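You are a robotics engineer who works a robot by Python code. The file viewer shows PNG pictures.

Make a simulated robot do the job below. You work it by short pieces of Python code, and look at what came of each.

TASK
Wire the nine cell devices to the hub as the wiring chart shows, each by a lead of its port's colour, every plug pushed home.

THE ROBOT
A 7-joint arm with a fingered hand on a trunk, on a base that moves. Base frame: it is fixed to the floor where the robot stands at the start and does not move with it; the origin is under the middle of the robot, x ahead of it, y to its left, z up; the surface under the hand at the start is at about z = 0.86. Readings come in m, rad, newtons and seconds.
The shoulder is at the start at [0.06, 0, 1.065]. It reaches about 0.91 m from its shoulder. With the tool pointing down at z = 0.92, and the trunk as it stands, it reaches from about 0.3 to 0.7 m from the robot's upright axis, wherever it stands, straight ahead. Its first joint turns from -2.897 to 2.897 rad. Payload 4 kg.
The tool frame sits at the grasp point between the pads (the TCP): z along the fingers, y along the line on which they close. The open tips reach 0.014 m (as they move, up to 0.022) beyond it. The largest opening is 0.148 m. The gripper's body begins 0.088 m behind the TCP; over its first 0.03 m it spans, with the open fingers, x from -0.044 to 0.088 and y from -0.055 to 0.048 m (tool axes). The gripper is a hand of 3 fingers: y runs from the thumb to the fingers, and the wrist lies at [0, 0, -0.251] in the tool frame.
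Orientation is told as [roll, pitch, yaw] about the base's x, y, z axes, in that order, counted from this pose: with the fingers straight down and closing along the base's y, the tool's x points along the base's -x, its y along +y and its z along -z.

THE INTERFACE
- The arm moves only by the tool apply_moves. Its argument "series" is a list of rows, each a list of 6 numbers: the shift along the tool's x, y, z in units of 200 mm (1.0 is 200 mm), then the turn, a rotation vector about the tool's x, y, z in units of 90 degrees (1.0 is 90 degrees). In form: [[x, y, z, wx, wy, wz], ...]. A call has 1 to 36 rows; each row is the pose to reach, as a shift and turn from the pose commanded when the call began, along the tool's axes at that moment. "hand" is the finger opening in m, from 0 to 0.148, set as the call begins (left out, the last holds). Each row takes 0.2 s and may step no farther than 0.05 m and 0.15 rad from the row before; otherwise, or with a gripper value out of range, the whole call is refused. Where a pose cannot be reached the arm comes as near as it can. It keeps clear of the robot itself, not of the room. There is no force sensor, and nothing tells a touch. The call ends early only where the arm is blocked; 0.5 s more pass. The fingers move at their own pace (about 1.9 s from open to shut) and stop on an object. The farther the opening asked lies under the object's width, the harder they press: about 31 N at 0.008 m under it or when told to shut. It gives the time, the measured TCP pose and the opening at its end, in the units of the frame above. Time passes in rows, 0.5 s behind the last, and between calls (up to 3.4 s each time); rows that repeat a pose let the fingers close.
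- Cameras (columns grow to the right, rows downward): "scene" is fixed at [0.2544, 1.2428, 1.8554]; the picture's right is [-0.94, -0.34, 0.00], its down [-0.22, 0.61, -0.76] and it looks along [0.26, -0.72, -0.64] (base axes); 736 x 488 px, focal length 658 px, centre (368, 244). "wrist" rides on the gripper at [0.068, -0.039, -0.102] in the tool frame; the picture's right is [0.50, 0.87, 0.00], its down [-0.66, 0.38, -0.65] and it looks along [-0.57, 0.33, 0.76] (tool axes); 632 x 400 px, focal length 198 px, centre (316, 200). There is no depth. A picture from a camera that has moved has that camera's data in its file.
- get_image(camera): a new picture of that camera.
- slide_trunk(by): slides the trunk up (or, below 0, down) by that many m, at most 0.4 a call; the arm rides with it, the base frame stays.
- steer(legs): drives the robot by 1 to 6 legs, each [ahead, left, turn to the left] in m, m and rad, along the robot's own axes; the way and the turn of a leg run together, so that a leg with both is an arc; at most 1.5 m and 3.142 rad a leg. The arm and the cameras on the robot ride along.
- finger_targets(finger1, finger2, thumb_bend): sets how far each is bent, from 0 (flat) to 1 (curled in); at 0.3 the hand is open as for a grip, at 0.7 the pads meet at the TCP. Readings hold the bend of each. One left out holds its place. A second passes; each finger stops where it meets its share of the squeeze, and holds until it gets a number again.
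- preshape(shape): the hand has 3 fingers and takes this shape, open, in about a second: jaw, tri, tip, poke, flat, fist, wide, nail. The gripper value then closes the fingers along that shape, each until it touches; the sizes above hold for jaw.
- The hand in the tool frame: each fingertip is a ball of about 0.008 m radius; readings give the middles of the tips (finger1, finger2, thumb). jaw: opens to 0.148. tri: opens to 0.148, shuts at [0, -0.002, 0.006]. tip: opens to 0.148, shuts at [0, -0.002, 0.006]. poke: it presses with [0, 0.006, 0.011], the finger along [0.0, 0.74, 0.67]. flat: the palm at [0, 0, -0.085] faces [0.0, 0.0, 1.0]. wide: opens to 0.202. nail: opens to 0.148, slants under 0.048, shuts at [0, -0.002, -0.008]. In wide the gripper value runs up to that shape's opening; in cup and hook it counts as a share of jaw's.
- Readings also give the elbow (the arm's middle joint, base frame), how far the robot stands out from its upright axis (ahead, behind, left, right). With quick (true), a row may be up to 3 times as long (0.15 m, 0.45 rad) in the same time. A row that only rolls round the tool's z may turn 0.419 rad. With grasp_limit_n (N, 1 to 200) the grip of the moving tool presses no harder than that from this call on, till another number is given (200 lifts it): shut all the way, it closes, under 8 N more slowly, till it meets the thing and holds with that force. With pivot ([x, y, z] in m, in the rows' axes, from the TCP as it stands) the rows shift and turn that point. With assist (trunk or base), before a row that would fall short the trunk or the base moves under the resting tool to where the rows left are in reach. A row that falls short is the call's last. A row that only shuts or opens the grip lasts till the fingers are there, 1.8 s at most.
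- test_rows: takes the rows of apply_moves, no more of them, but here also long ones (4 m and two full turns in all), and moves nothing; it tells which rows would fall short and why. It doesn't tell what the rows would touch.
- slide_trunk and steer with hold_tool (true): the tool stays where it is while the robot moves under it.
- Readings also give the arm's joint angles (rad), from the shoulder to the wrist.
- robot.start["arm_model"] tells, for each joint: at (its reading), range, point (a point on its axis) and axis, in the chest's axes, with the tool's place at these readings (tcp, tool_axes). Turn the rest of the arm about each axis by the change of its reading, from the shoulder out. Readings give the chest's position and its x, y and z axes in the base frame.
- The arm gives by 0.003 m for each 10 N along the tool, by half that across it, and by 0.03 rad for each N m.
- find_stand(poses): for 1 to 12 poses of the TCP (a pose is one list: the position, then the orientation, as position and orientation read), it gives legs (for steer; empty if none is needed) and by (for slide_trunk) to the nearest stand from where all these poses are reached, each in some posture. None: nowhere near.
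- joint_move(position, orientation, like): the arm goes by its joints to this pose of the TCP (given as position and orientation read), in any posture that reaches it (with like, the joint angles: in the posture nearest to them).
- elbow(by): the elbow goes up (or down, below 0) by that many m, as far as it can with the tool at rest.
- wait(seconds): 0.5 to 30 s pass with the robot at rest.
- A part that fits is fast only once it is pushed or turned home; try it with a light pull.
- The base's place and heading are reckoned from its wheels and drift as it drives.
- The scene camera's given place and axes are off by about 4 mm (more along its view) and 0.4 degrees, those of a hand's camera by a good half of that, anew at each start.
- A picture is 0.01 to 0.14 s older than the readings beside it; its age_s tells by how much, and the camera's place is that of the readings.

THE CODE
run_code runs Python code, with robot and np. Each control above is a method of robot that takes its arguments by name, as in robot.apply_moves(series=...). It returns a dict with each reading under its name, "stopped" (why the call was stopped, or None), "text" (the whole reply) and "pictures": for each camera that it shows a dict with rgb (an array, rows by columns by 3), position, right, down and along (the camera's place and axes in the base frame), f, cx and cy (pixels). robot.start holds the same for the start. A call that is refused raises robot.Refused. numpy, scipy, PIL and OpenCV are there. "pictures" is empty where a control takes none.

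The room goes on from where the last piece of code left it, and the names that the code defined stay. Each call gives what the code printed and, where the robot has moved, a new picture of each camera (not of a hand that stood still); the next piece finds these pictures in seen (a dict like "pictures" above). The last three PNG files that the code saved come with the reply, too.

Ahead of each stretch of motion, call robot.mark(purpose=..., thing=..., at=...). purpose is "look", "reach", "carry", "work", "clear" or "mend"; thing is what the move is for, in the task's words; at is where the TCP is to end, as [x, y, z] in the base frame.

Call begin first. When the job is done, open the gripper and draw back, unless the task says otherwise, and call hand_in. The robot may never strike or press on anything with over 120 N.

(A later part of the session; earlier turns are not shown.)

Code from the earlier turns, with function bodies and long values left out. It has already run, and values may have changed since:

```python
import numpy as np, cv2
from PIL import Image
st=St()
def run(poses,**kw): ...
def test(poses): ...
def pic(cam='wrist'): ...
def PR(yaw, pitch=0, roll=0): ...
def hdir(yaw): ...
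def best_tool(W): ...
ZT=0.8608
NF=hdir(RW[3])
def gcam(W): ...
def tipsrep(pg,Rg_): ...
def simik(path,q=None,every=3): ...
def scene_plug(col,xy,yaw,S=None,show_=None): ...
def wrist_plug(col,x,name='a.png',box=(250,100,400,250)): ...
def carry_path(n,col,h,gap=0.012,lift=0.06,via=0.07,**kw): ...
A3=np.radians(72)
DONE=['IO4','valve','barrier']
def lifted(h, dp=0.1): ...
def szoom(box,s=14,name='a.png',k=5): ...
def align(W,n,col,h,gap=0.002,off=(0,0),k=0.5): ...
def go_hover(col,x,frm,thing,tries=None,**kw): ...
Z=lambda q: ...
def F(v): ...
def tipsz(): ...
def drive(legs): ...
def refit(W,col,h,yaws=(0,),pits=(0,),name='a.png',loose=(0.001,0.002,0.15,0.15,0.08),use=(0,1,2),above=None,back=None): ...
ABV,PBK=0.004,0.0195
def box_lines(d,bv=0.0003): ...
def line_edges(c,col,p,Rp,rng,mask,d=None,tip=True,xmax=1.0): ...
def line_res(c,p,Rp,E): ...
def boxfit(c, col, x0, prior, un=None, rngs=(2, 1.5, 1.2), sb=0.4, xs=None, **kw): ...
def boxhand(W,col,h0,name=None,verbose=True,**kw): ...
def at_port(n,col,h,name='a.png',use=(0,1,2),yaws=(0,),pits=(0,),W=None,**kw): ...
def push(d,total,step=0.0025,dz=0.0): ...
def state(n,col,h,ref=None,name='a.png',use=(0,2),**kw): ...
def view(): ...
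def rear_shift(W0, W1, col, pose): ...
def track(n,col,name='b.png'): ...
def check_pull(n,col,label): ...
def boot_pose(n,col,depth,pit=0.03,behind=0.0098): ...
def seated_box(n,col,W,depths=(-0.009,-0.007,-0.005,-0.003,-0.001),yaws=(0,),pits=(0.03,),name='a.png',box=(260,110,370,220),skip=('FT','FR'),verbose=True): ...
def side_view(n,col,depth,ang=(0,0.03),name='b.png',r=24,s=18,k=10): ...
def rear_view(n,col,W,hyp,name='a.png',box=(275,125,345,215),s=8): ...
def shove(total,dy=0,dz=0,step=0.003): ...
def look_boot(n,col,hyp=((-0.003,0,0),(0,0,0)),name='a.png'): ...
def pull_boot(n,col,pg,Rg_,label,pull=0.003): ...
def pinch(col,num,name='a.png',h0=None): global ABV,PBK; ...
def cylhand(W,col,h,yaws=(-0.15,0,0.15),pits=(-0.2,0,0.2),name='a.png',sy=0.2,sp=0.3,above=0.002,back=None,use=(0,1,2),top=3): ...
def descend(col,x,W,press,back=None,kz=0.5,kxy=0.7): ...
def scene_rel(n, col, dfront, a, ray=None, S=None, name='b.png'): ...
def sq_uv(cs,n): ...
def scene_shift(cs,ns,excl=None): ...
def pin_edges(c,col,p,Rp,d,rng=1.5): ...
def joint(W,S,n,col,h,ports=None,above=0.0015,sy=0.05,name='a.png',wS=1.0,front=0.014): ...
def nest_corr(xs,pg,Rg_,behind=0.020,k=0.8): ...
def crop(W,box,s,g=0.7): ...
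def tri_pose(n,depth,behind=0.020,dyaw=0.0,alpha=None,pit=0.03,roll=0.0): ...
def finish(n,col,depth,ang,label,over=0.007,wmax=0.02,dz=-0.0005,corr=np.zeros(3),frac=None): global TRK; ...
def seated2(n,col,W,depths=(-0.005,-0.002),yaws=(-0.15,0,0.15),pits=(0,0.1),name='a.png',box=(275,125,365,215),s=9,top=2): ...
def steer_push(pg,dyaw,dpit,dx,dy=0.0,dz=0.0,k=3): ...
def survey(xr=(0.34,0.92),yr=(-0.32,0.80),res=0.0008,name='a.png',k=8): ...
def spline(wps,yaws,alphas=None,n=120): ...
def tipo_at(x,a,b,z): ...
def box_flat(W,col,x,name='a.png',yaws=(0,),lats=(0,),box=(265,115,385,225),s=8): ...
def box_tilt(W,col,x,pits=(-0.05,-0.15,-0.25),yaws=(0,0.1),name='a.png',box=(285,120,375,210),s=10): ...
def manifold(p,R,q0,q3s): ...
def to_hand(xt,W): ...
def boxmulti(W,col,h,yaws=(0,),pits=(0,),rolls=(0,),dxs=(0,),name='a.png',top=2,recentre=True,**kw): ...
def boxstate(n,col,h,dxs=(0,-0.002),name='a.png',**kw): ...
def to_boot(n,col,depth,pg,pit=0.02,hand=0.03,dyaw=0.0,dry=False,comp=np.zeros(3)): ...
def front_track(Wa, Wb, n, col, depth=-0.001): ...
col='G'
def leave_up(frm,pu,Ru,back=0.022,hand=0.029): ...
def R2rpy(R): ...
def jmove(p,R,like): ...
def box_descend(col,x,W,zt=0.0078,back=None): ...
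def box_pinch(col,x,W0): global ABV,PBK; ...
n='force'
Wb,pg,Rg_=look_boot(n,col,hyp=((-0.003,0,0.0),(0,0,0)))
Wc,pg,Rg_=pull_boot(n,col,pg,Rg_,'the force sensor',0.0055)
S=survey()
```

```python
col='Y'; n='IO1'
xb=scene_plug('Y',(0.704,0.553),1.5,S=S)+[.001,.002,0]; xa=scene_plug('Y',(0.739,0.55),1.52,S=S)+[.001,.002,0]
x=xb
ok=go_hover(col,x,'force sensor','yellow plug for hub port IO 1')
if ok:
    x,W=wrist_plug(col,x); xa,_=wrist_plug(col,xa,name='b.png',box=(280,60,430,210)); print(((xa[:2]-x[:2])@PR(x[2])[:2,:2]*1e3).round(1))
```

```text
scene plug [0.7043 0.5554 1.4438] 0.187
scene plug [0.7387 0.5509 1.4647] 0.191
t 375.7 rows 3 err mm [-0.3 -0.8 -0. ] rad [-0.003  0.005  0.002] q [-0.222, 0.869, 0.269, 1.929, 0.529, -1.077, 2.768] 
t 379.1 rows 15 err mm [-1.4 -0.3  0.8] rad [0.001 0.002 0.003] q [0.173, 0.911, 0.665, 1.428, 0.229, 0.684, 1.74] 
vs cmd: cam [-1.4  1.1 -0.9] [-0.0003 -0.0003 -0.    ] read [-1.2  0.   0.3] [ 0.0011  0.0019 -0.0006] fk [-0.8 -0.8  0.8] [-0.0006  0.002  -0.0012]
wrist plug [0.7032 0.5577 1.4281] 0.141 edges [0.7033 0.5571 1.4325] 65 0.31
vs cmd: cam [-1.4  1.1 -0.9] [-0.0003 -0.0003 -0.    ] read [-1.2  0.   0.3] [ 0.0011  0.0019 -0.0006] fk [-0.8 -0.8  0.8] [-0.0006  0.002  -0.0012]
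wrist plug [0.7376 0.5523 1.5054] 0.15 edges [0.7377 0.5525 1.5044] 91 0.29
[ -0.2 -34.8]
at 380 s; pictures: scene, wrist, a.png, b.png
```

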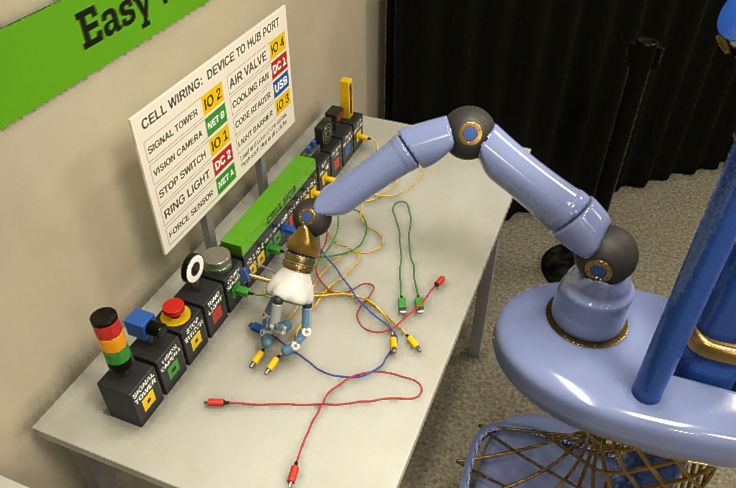

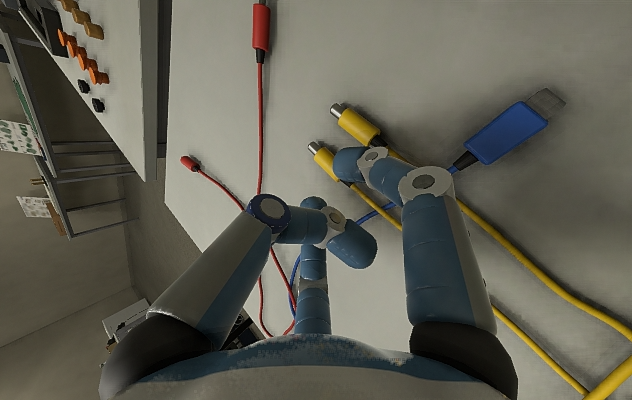

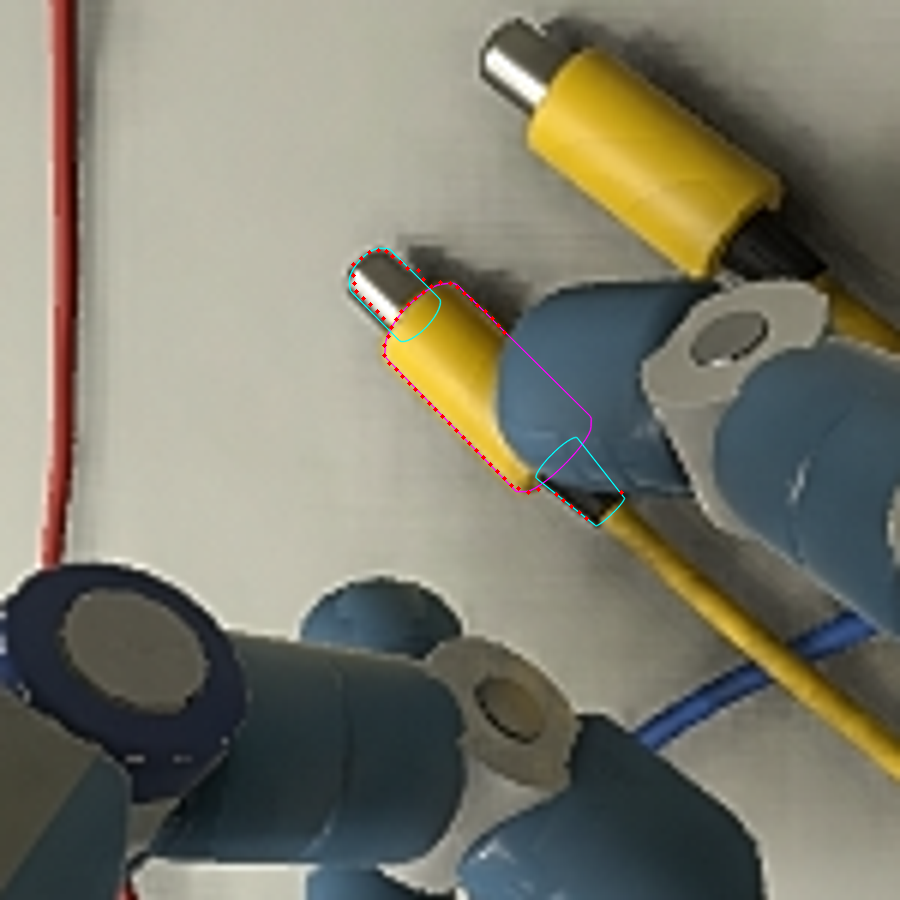

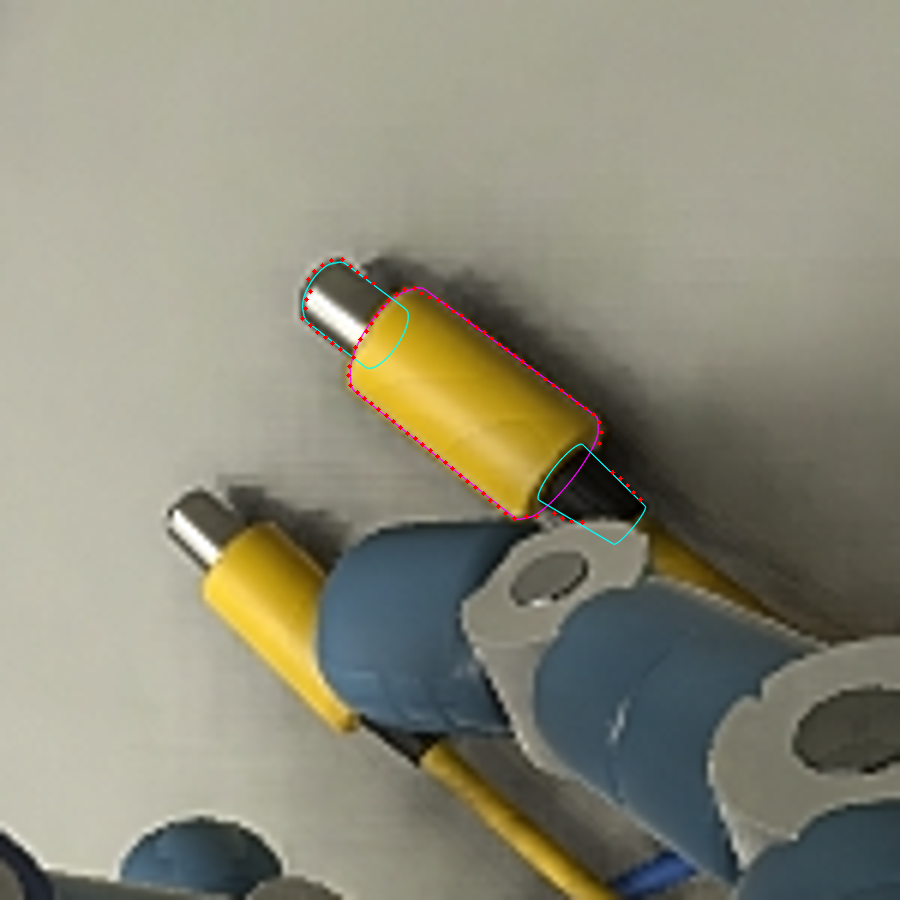

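```python
x5=np.r_[x[:2]+0.0055*hdir(x[2]+np.pi/2)[:2],x[2]]
hz=descend(col,x5,W,0.004)
x,W=wrist_plug(col,x); xa,_=wrist_plug(col,xa,name=None)
pb,Rb=best_tool(W); tt=pb+np.array(st.last['fingertips'])[:2]@Rb.T; print((((tt-np.r_[x[:2],ZT])@PR(x[2]))*1e3).round(1))
```

```text
t 381.9 rows 5 err mm [-1.1 -1.7  3.4] rad [-0.     0.     0.005] q [0.157, 0.958, 0.656, 1.461, 0.236, 0.6, 1.714] 
tips [[-3.2, -18.0, -8.9], [-3.4, 18.9, -8.6]] above table [ 9.9 10.2] [0.64, 0.63, 1.0]
cmd z 15.5 hand z 18.5 side -0.1
vs cmd: cam [-0.7 -1.1  2.3] [ 0.0013 -0.0008  0.0035] read [-1.1 -1.7  3.4] [-0.0001  0.      0.0049] fk [-0.8 -1.9  2.3] [-0.0009  0.0005  0.0038]
wrist plug [0.6992 0.5576 1.4503] 0.165 edges [0.6989 0.5577 1.4855] 92 0.41
vs cmd: cam [-0.7 -1.1  2.3] [ 0.0013 -0.0008  0.0035] read [-1.1 -1.7  3.4] [-0.0001  0.      0.0049] fk [-0.8 -1.9  2.3] [-0.0009  0.0005  0.0038]
wrist plug [0.7376 0.5522 1.4999] 0.174 edges [0.7378 0.5525 1.5029] 109 0.41
[[-25.6 -15.8   9.4]
 [-24.6  21.    9.7]]
at 382 s; pictures: scene, wrist, a.png
```

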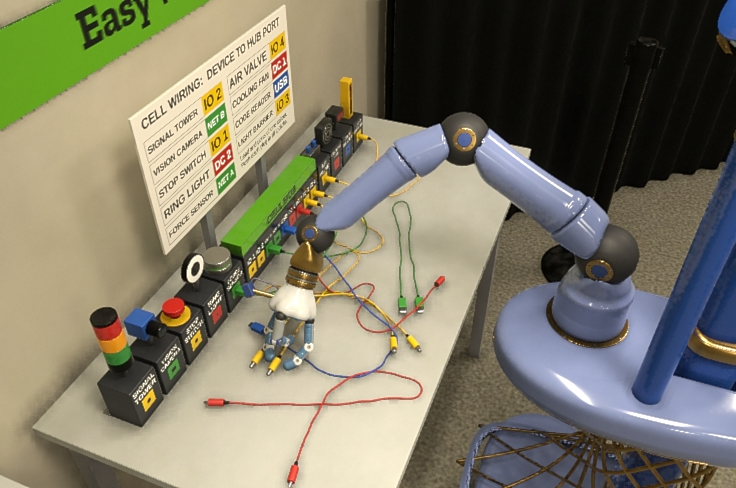

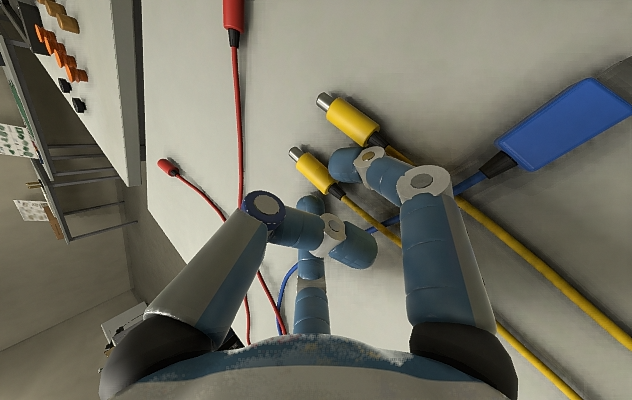

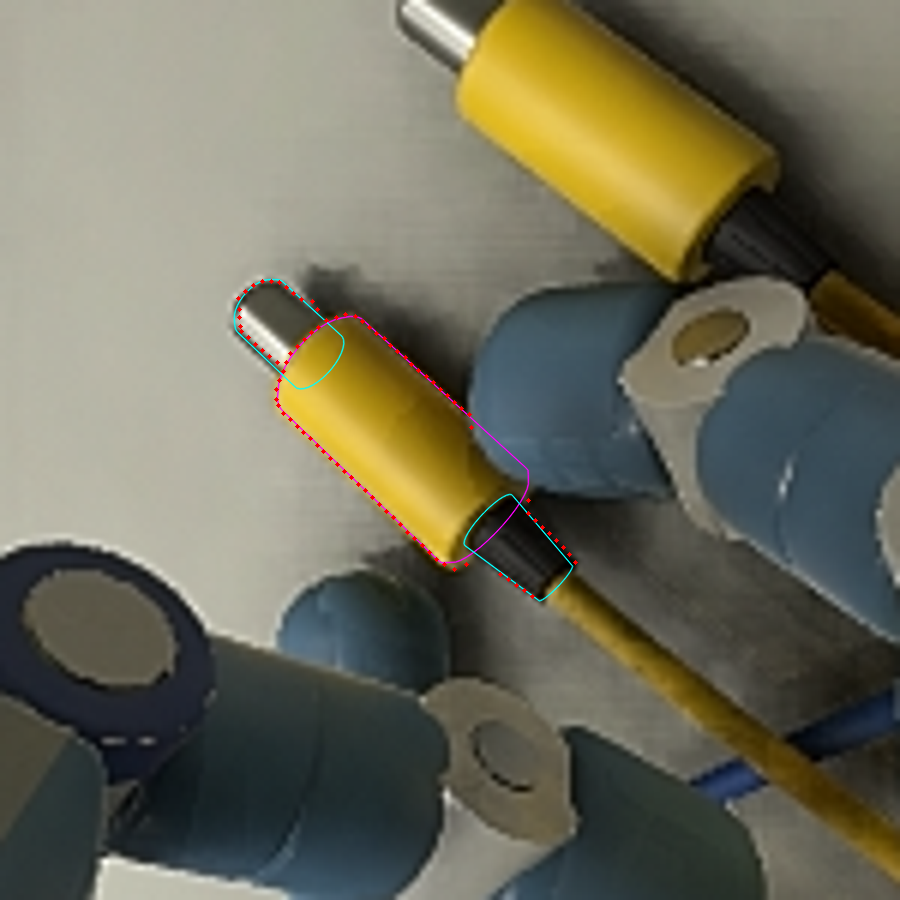

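```python
h=pinch(col,0.9)
print(h.round(4),ABV,PBK)
```

```text
tips [[-1.8, -12.1, -7.3], [-1.1, 13.0, -7.4]] above table [8. 8.] [0.68, 0.67, 1.0]
vs cmd: cam [-0.5 -0.5 -0.5] [0.0012 0.0002 0.0063] read [-0.4  0.4 -0.1] [0.     0.001  0.0049] fk [-0.6 -0.3  0.9] [0.0002 0.002  0.0043]
in hand mm [21.49  0.48 -8.6 ] ypr [ 0.004 -0.023  0.   ] sd [0.36 0.41 0.68] [0.013 0.023 0.001] n 81 rms 0.34
pinch behind front 22.9 tips above axis 0.7
[ 0.0215  0.0005 -0.0086  0.0037 -0.023   0.    ] 0.0006894575694039159 0.02292070540574203
at 383 s; pictures: scene, wrist, a.png
```

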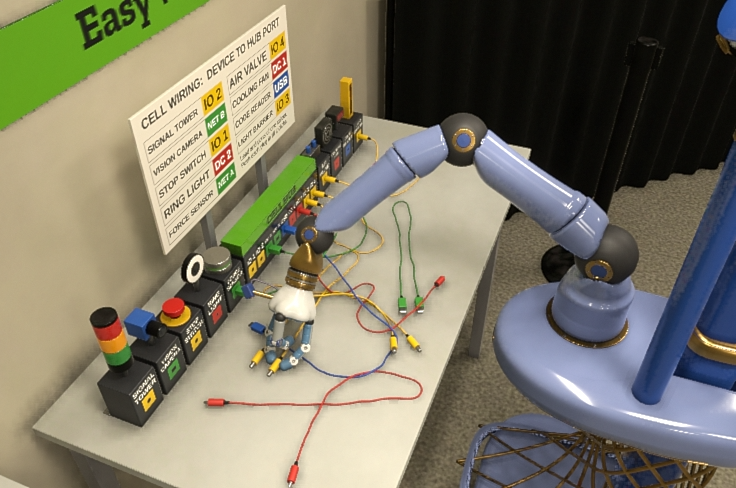

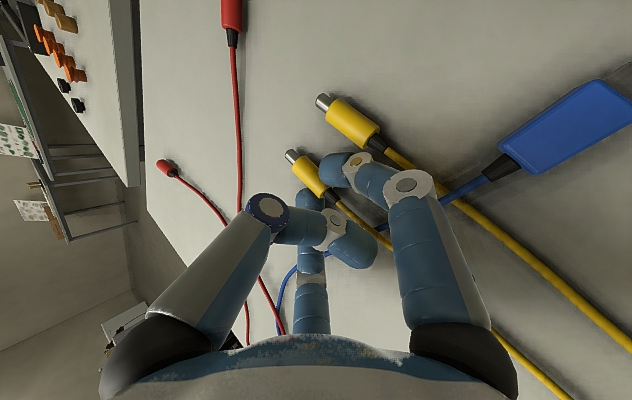

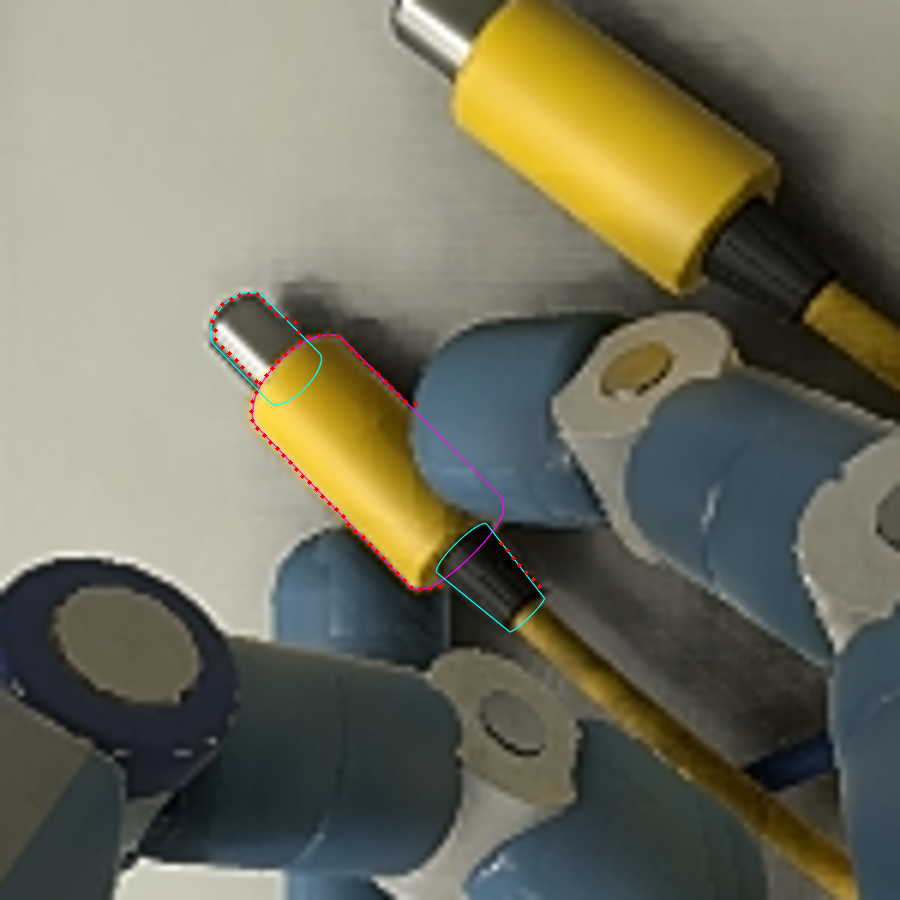

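```python
hl=lifted(h,0.06)
path=carry_path(n,col,hl,gap=0.012,lift=0.04,via=0.08)
r=test(path+[(path[-1][0]+0.02*NF,path[-1][1])]); simik(path,every=3)
if 'every row is in reach' in r['text']:
    robot.mark(purpose='carry',thing='yellow plug to hub port IO 1',at=path[-1][0].tolist())
    run(path); tipsz()
    W=view(); h,E=cylhand(W,col,hl); S=pic('scene'); h,d,a=joint(W,S,n,col,h,wS=0)
```

```text
every row is in reach
fingertips at the last pose, as now bent (base frame): [[0.817, 0.335, 0.902], [0.819, 0.36, 0.901], [0.773, 0.348, 0.923]]
0 [0.16 0.92 0.65 1.48 0.25 0.6  1.75] 0.0
3 [0.17 0.7  0.57 1.71 0.38 0.35 1.99] 0.0
6 [0.   0.56 0.32 1.83 0.47 0.18 2.28] 0.0
9 [-0.39  0.55 -0.17  1.82  0.53  0.15  2.67] 0.0
12 [-0.6   0.75 -0.54  1.62  0.63  0.28  2.92] 0.0
13 [-0.59  0.78 -0.54  1.58  0.63  0.3   2.92] 0.0
t 386.1 rows 14 err mm [-0.9  0.1  1.8] rad [0.    0.002 0.001] q [-0.677, 0.813, -0.684, 1.583, 0.876, 0.358, 2.738] 
tips [[-1.8, -12.1, -7.3], [-1.4, 14.2, -8.6]] above table [43.1 41.9] [0.68, 0.66, 1.0]
in hand 40.8 67 [ 20.5   0.5 -12.8] [-0.023 -0.088] sd [0.3 0.8 1.2] [0.041 0.064] pinch [-22.4   0.1   2.8]
in hand 40.7 67 [ 20.5   0.5 -12.8] [-0.023 -0.088] sd [0.3 0.8 1.2] [0.041 0.064] pinch [-22.4   0.1   2.8]
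in hand 40.7 67 [ 20.5   0.5 -12.8] [-0.023 -0.088] sd [0.3 0.8 1.2] [0.041 0.064] pinch [-22.4   0.1   2.8]
joint [ 20.4   0.2 -12.3] [-0.025 -0.086 -0.    -0.137] sd [0.3 0.4 0.7] [0.014 0.023 0.001 0.108] pinch [-22.3   0.3   2.5] scene shift px [-0.11 -0.69  0.48] n 84 124
tip vs hole mm (in,left,up) [-14.18  -0.47  -4.35] body front [-25.1   -0.19  -3.01] yaw,pitch,roll [-0.026 -0.122  0.001]
at 386 s; pictures: scene, wrist, a.png, b.png
```

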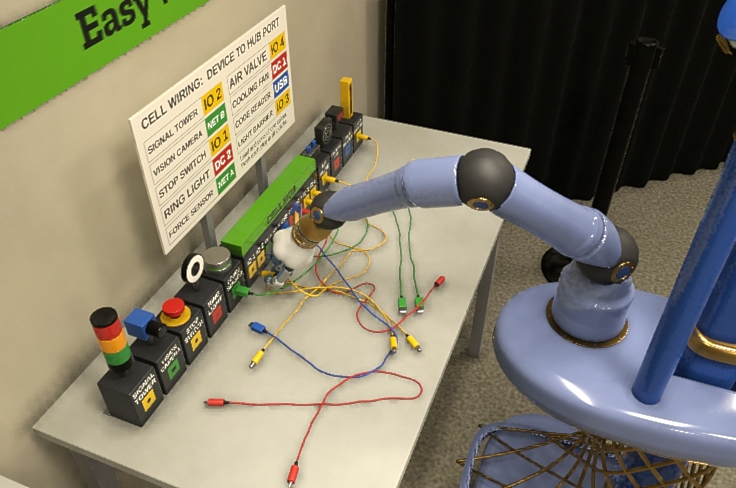

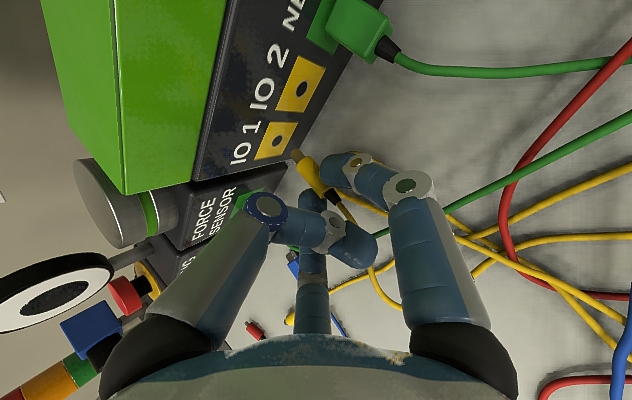

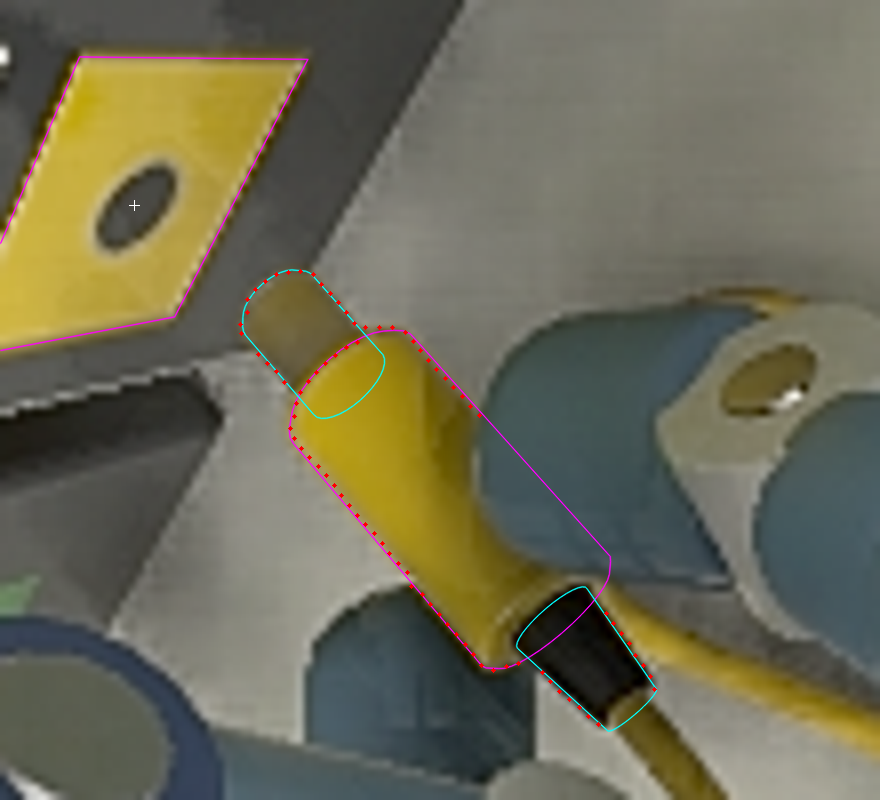

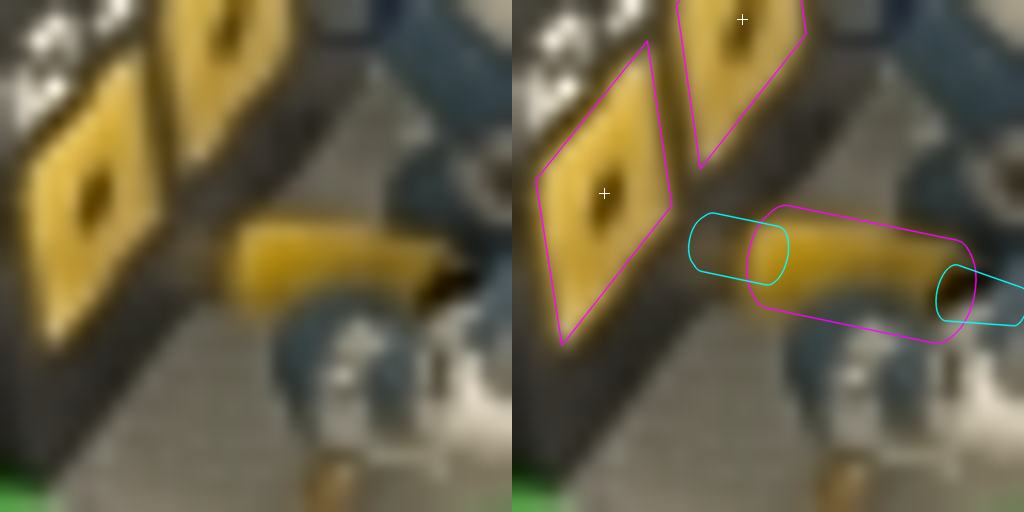

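```python
S['rgb']=np.mean([pic('scene')['rgb'] for _ in range(6)],0).round().astype(np.uint8)
h1,d,a=joint(W,S,n,col,h,wS=1)
h=(h+h1)/2
align(W,n,col,h,gap=0.003)
W=view(); h,E=cylhand(W,col,h,yaws=(0,),pits=(0,),top=1); S=pic('scene'); S['rgb']=np.mean([pic('scene')['rgb'] for _ in range(6)],0).round().astype(np.uint8)
h1,d1,a1=joint(W,S,n,col,h,wS=1); h,d,a=joint(W,S,n,col,h,wS=0)
```

```text
joint [ 20.5   0.2 -12.2] [ 0.016 -0.148 -0.    -0.251] sd [0.2 0.2 0.3] [0.013 0.02  0.001 0.101] pinch [-22.4   1.2   0.9] scene shift px [-0.11 -0.71  0.47] n 84 121
tip vs hole mm (in,left,up) [-14.22  -0.04  -4.87] body front [-25.03  -0.21  -2.86] yaw,pitch,roll [ 0.016 -0.184  0.003]
t 387.2 rows 3 err mm [-0.6  0.9  0.5] rad [ 0.002 -0.002 -0.001] q [-0.499, 0.73, -0.375, 1.688, 0.967, 0.012, 2.522] 
in hand 46.2 64 [ 20.3  -0.2 -12.1] [-0.052 -0.057] sd [0.3 0.8 1.2] [0.041 0.065] pinch [-22.2   0.1   2.9]
joint [ 20.2  -0.  -12.3] [ 0.005 -0.149 -0.    -0.139] sd [0.2 0.2 0.3] [0.012 0.019 0.001 0.102] pinch [-22.2   1.2   1.1] scene shift px [-0.05 -0.94  0.53] n 83 111
tip vs hole mm (in,left,up) [-3.67  0.47 -0.11] body front [-14.66   0.4    0.19] yaw,pitch,roll [ 0.006 -0.027  0.001]
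joint [ 20.3   0.2 -12.7] [-0.023 -0.106 -0.    -0.039] sd [0.3 0.4 0.7] [0.014 0.021 0.001 0.108] pinch [-22.3   0.4   2.4] scene shift px [-0.05 -0.94  0.53] n 83 111
tip vs hole mm (in,left,up) [-3.49  0.36 -0.03] body front [-14.49   0.6   -0.2 ] yaw,pitch,roll [-0.022  0.016  0.005]
at 387 s; pictures: scene, wrist, a.png, b.png
```

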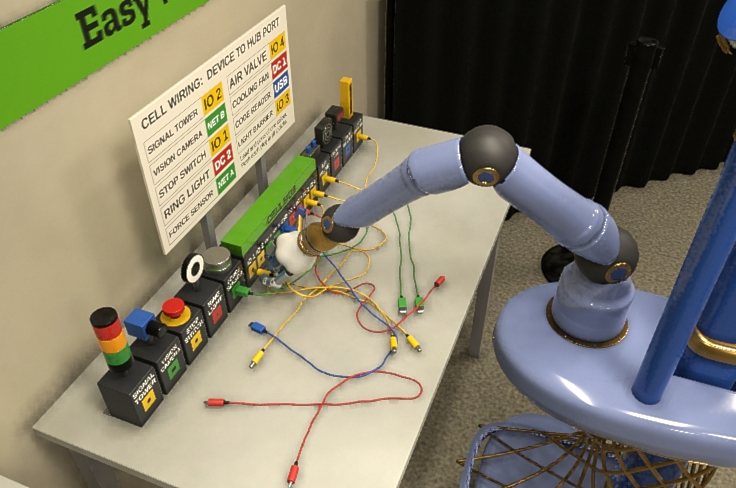

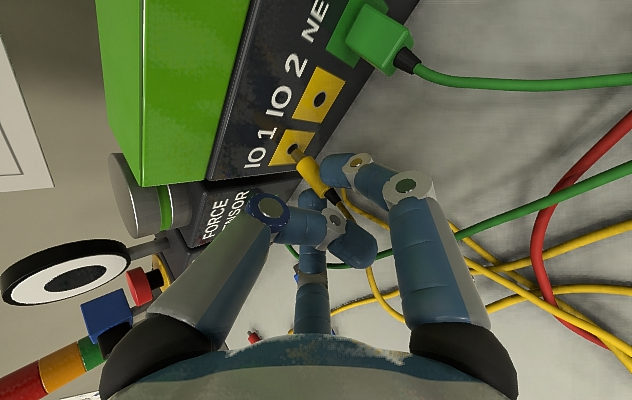

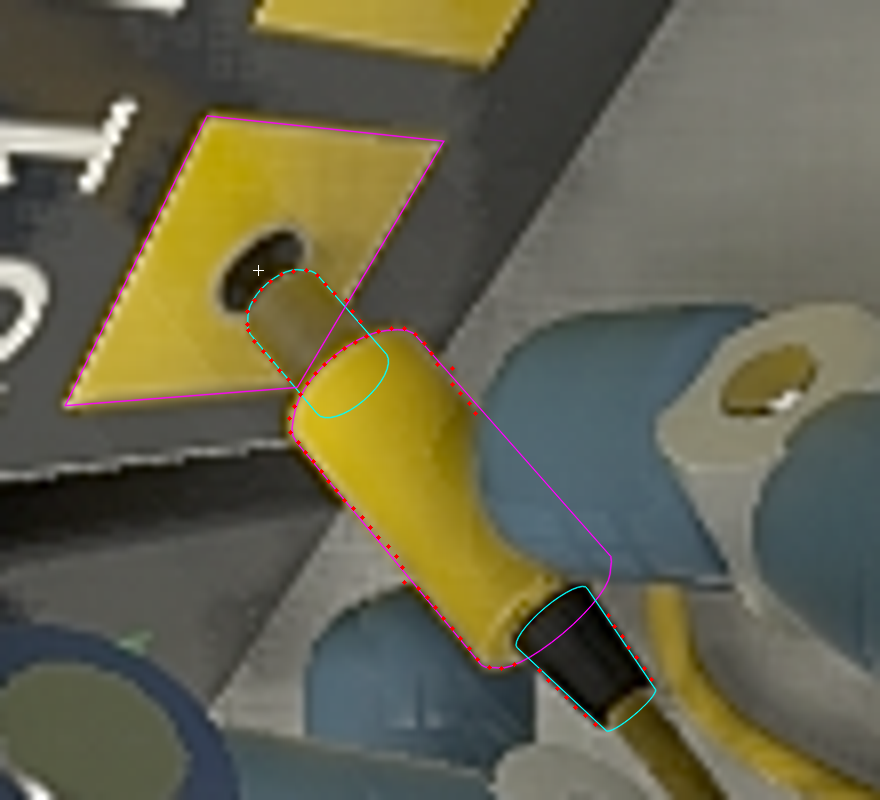

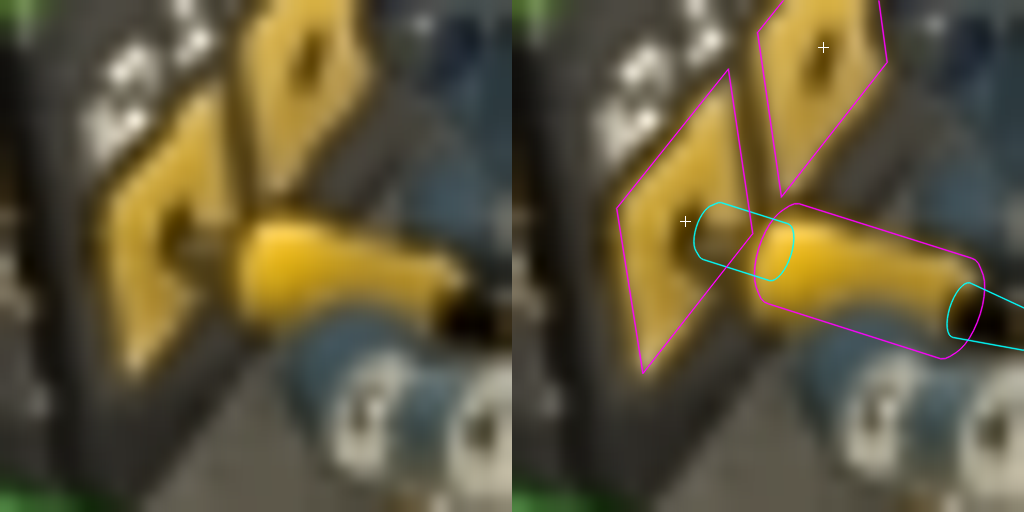

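```python
robot.mark(purpose='work',thing='push the yellow plug into hub port IO 1',at=(st.p+0.012*NF).tolist())
push(d*[1,.85,.85],-d[0]+0.008)
W,h2,d,a=state(n,col,h)
```

```text
t 388.8 rows 6 err mm [-0.4  0.9 -0.9] rad [ 0.003 -0.001  0.002] q [-0.518, 0.77, -0.421, 1.632, 0.976, 0.058, 2.536] 
in hand mm [ 20.64  -0.41 -13.47] ypr [-0.024 -0.113 -0.   ] sd [0.54 0.48 0.86] [0.02  0.037 0.001] n 38 rms 0.66
hand vs port [-24.28   1.11   9.35] minus command [-0.41  1.96  0.26] tips [[-2.1, -11.0, -8.6], [-2.5, 13.0, -10.2]] [0.68, 0.66, 1.0]
tip vs hole mm (in,left,up) [ 8.83  0.52 -1.47] body front [-2.17  0.77 -1.54] yaw,pitch,roll [-0.022  0.007  0.005]
at 389 s; pictures: scene, wrist, a.png
```

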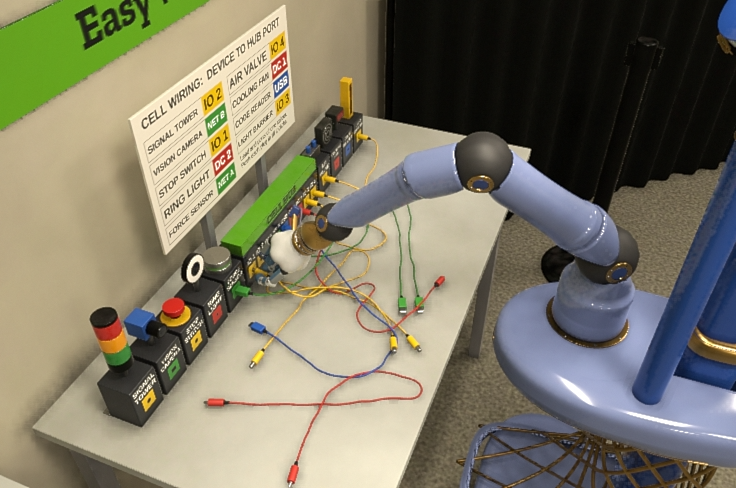

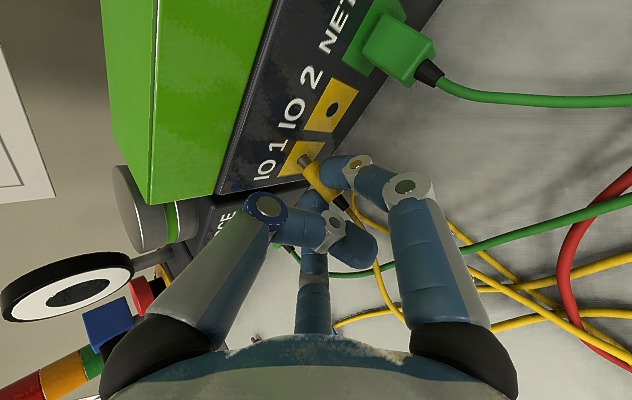

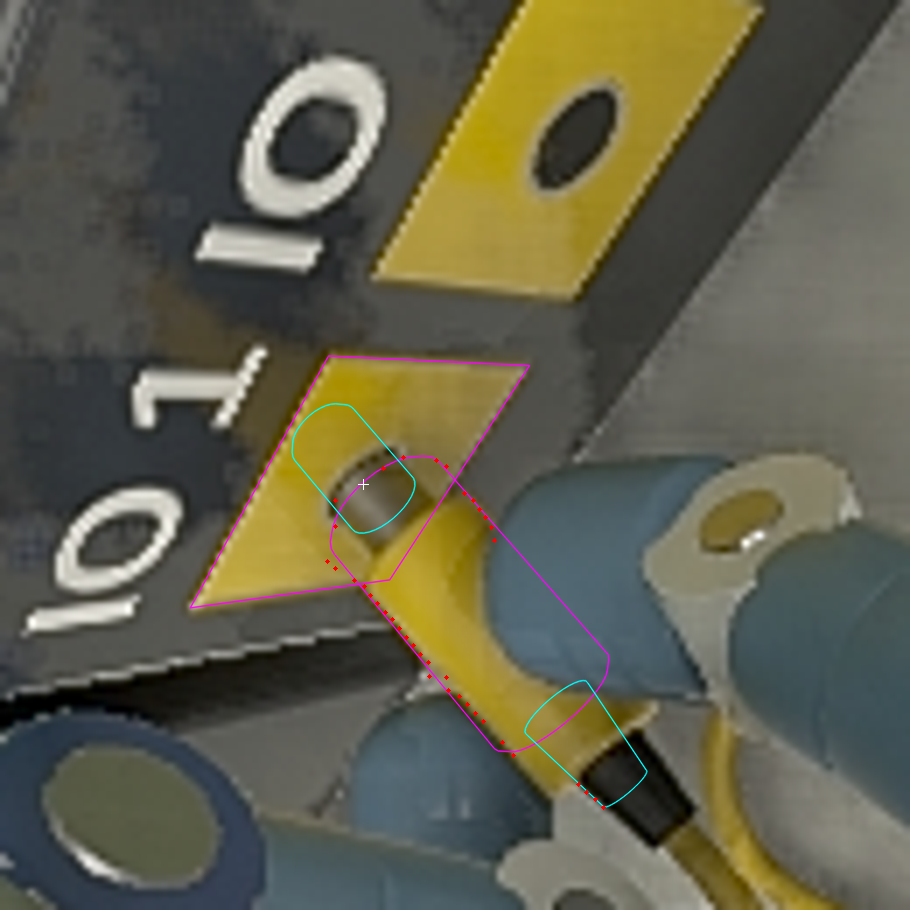

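```python
h2,E=cylhand(W,col,h,yaws=(-0.05,0.05),pits=(-0.1,0,0.1),back=0.0145,use=(0,2),above=0.002)
S=pic('scene'); S['rgb']=np.mean([pic('scene')['rgb'] for _ in range(6)],0).round().astype(np.uint8)
h2,d,a=joint(W,S,n,col,h2,wS=0)
c=gcam(W); Image.fromarray(W['rgb'][140:190,280:335]).resize((55*16,50*16),Image.BICUBIC).save('c.png')
```

```text
in hand 44.1 65 [ 14.7  -0.6 -12.6] [-0.079  0.025] sd [0.3 0.8 1.3] [0.039 0.063] pinch [-17.    0.2   3.6]
in hand 43.9 64 [ 14.7  -0.4 -12.8] [-0.071  0.012] sd [0.3 0.8 1.4] [0.042 0.069] pinch [-17.1   0.2   3.6]
in hand 43.4 63 [ 14.7  -0.4 -12.8] [-0.07  0.01] sd [0.3 0.8 1.4] [0.043 0.069] pinch [-17.1   0.2   3.6]
joint [ 14.7   0.8 -14.7] [ 0.011 -0.119 -0.    -0.019] sd [0.3 0.4 0.7] [0.016 0.026 0.001 0.116] pinch [-17.5   0.4   3.2] scene shift px [-0.34 -0.71  0.33] n 81 83
tip vs hole mm (in,left,up) [ 3.08  2.09 -3.47] body front [-7.91  1.94 -3.48] yaw,pitch,roll [0.013 0.001 0.   ]
at 389 s; pictures: a.png, b.png, c.png
```

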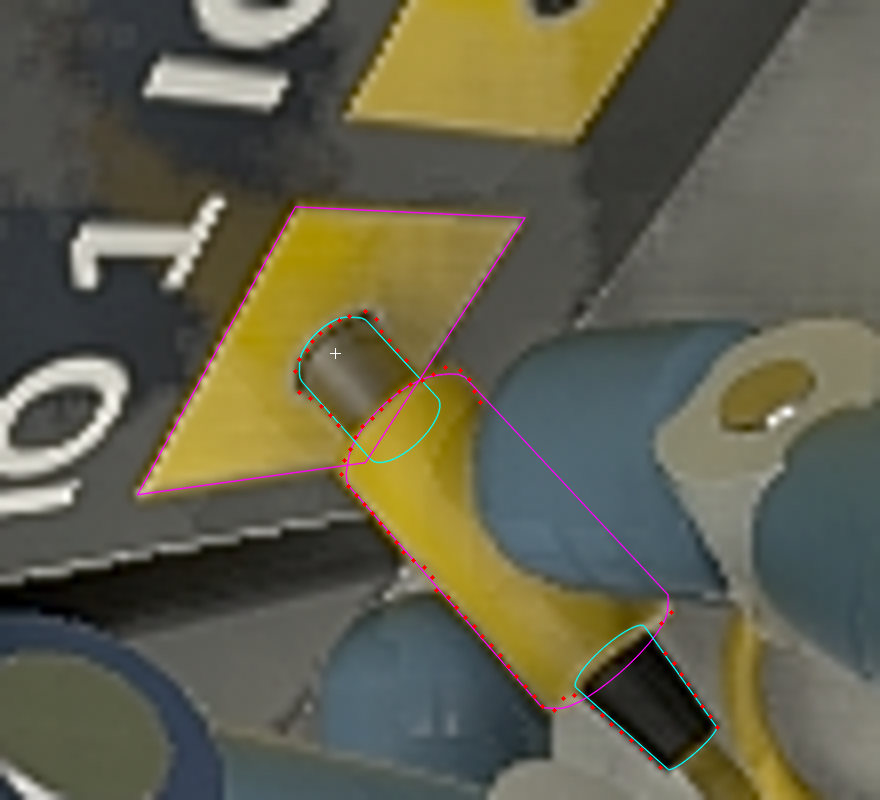

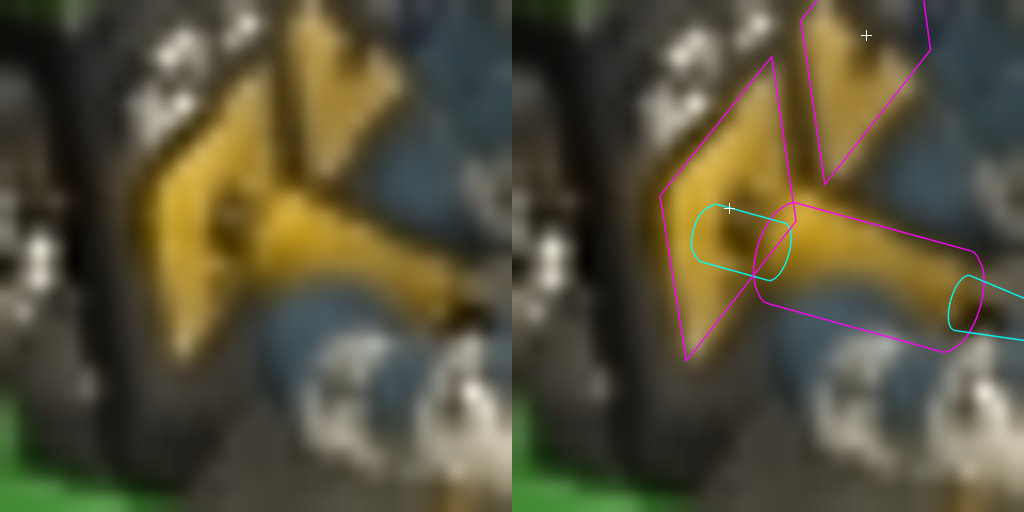

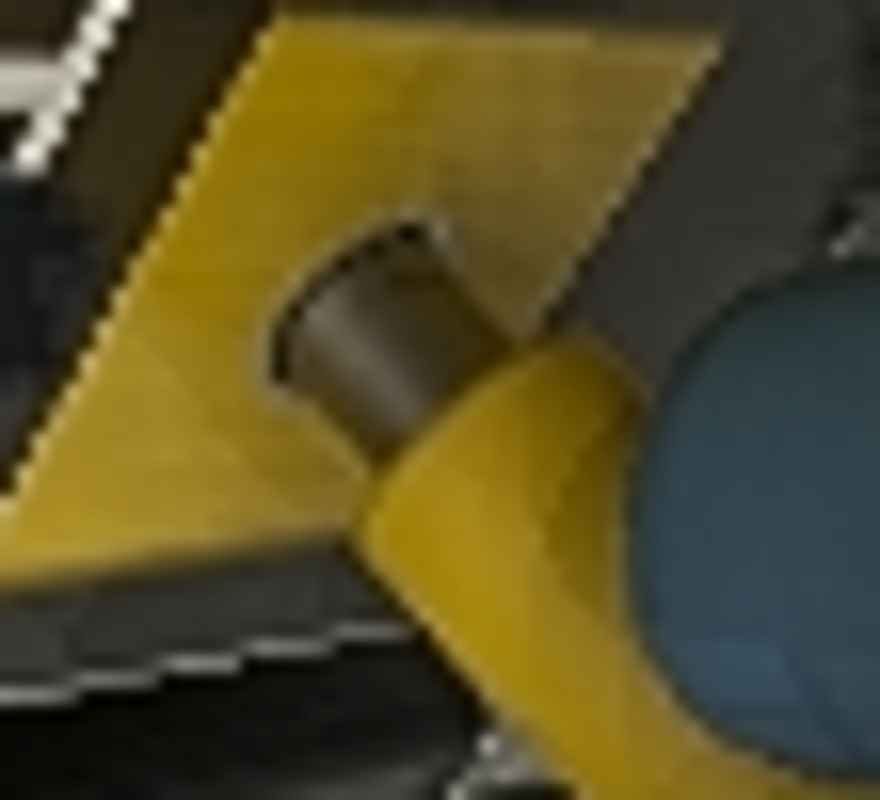

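```python
xs,pg,Rg_=seated2(n,col,W,depths=(-0.0095,-0.008),yaws=(-0.1,0,0.1),pits=(0,0.1,0.2),top=4)
tipsrep(pg,Rg_)
```

```text
IO1 front -8.3 yaw,pitch [-0.077  0.146] sd 0.3 [0.02  0.031] n 65 score 49.7
IO1 front -8.3 yaw,pitch [-0.078  0.148] sd 0.3 [0.02  0.031] n 65 score 49.7
IO1 front -8.4 yaw,pitch [-0.075  0.142] sd 0.3 [0.02  0.031] n 64 score 49.6
IO1 front -8.3 yaw,pitch [-0.077  0.147] sd 0.3 [0.02  0.031] n 65 score 49.4
tips vs port [[-25.3, -9.9, 0.5], [-25.6, 14.1, -1.1], [-71.7, 1.1, 16.4]] [0.68, 0.66, 1.0] 0.0347
at 389 s; pictures: a.png
```

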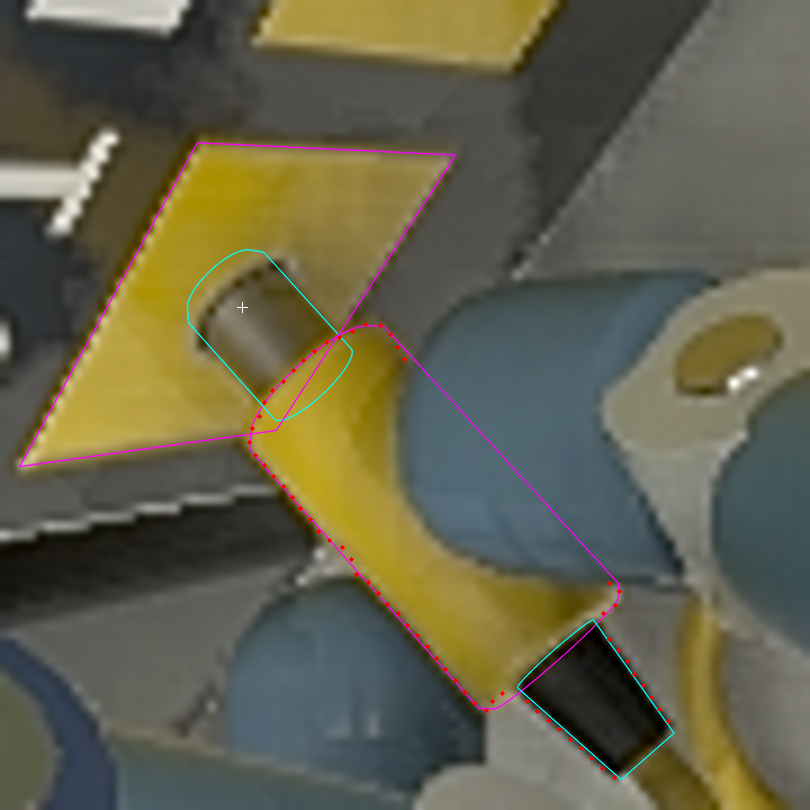

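```python
steer_push(pg,0.075,-0.14,0.0035,dz=0.0005,k=4); tipsz()
W=view(); xs,pg,Rg_=seated2(n,col,W,depths=(-0.008,-0.006,-0.004),yaws=(-0.05,0.05),pits=(0,0.1),top=3); tipsrep(pg,Rg_)
```

```text
t 389.9 rows 4 err mm [0.4 0.1 0.2] rad [ 0.    -0.002  0.001] q [-0.579, 0.84, -0.611, 1.485, 0.899, 0.382, 2.623] 
tips [[-2.1, -11.0, -8.6], [-2.3, 10.7, -9.2]] above table [45.  44.5] [0.68, 0.67, 1.0]
IO1 front -8.3 yaw,pitch [0.007 0.107] sd 0.3 [0.022 0.039] n 54 score 36.7
IO1 front -8.3 yaw,pitch [0.007 0.109] sd 0.3 [0.022 0.04 ] n 53 score 35.0
IO1 front -8.4 yaw,pitch [0.013 0.097] sd 0.3 [0.023 0.041] n 52 score 35.0
tips vs port [[-20.6, -11.4, 5.1], [-22.5, 10.2, 4.5], [-65.0, -3.7, 27.3]] [0.68, 0.67, 1.0] 0.0352
at 390 s; pictures: scene, wrist, a.png
```

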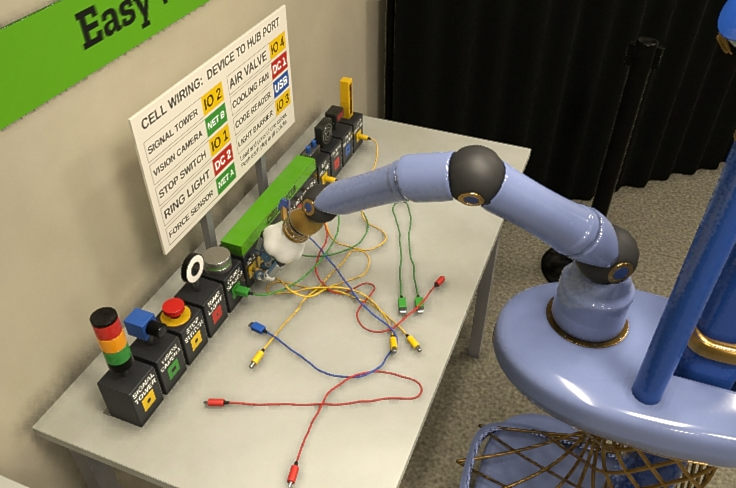

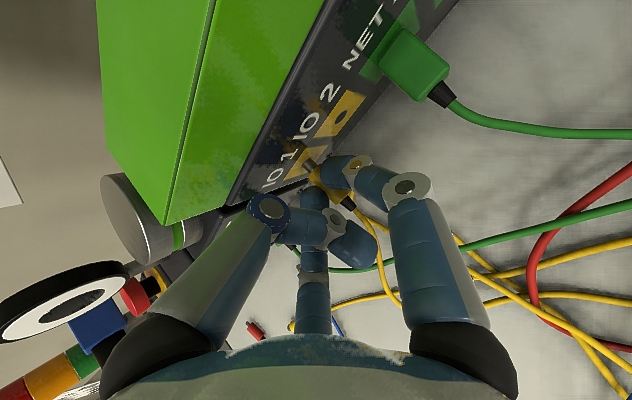

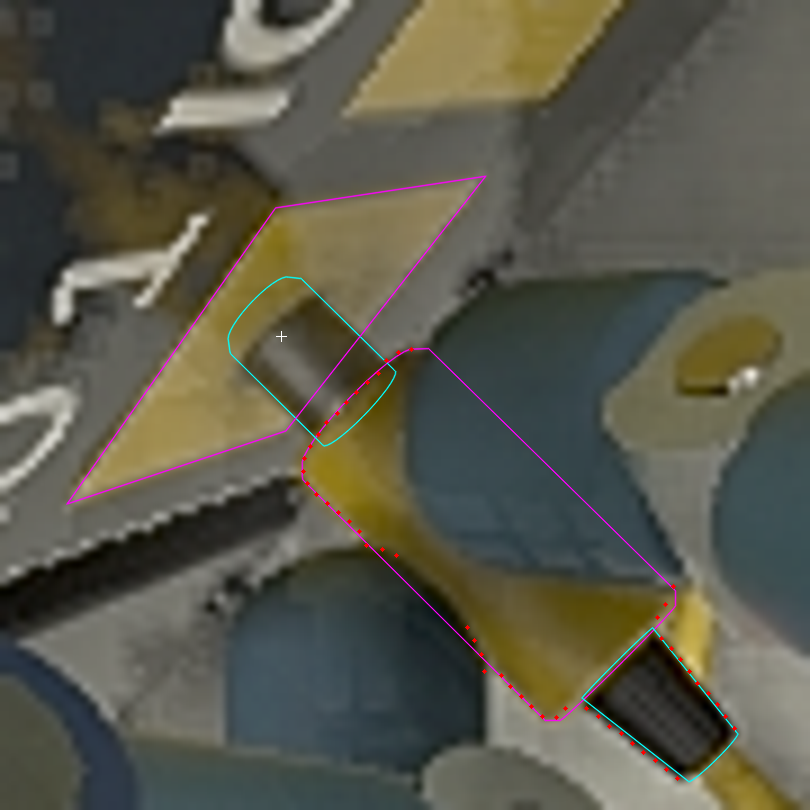

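```python
robot.mark(purpose='work',thing='shift the grip on the yellow plug to three fingers',at=(st.p-0.01*NF).tolist())
st.last=robot.finger_targets(finger1=0.635,finger2=0.635)
W=view(); xs,pg,Rg_=seated2(n,col,W,depths=(-0.009,-0.007),yaws=(-0.05,0.05),pits=(0.05,0.15,0.25),top=3); tipsrep(pg,Rg_)
print(A3)
```

```text
IO1 front -8.4 yaw,pitch [-0.139  0.102] sd 0.2 [0.019 0.028] n 82 score 53.1
IO1 front -8.4 yaw,pitch [-0.132  0.092] sd 0.2 [0.019 0.029] n 82 score 51.5
IO1 front -8.4 yaw,pitch [-0.13   0.091] sd 0.2 [0.02  0.029] n 82 score 50.8
tips vs port [[-21.6, -20.5, 2.7], [-24.8, 17.5, 1.1], [-64.1, -4.5, 25.5]] [0.63, 0.62, 1.0] 0.0357
1.2566370614359172
at 391 s; pictures: scene, wrist, a.png
```

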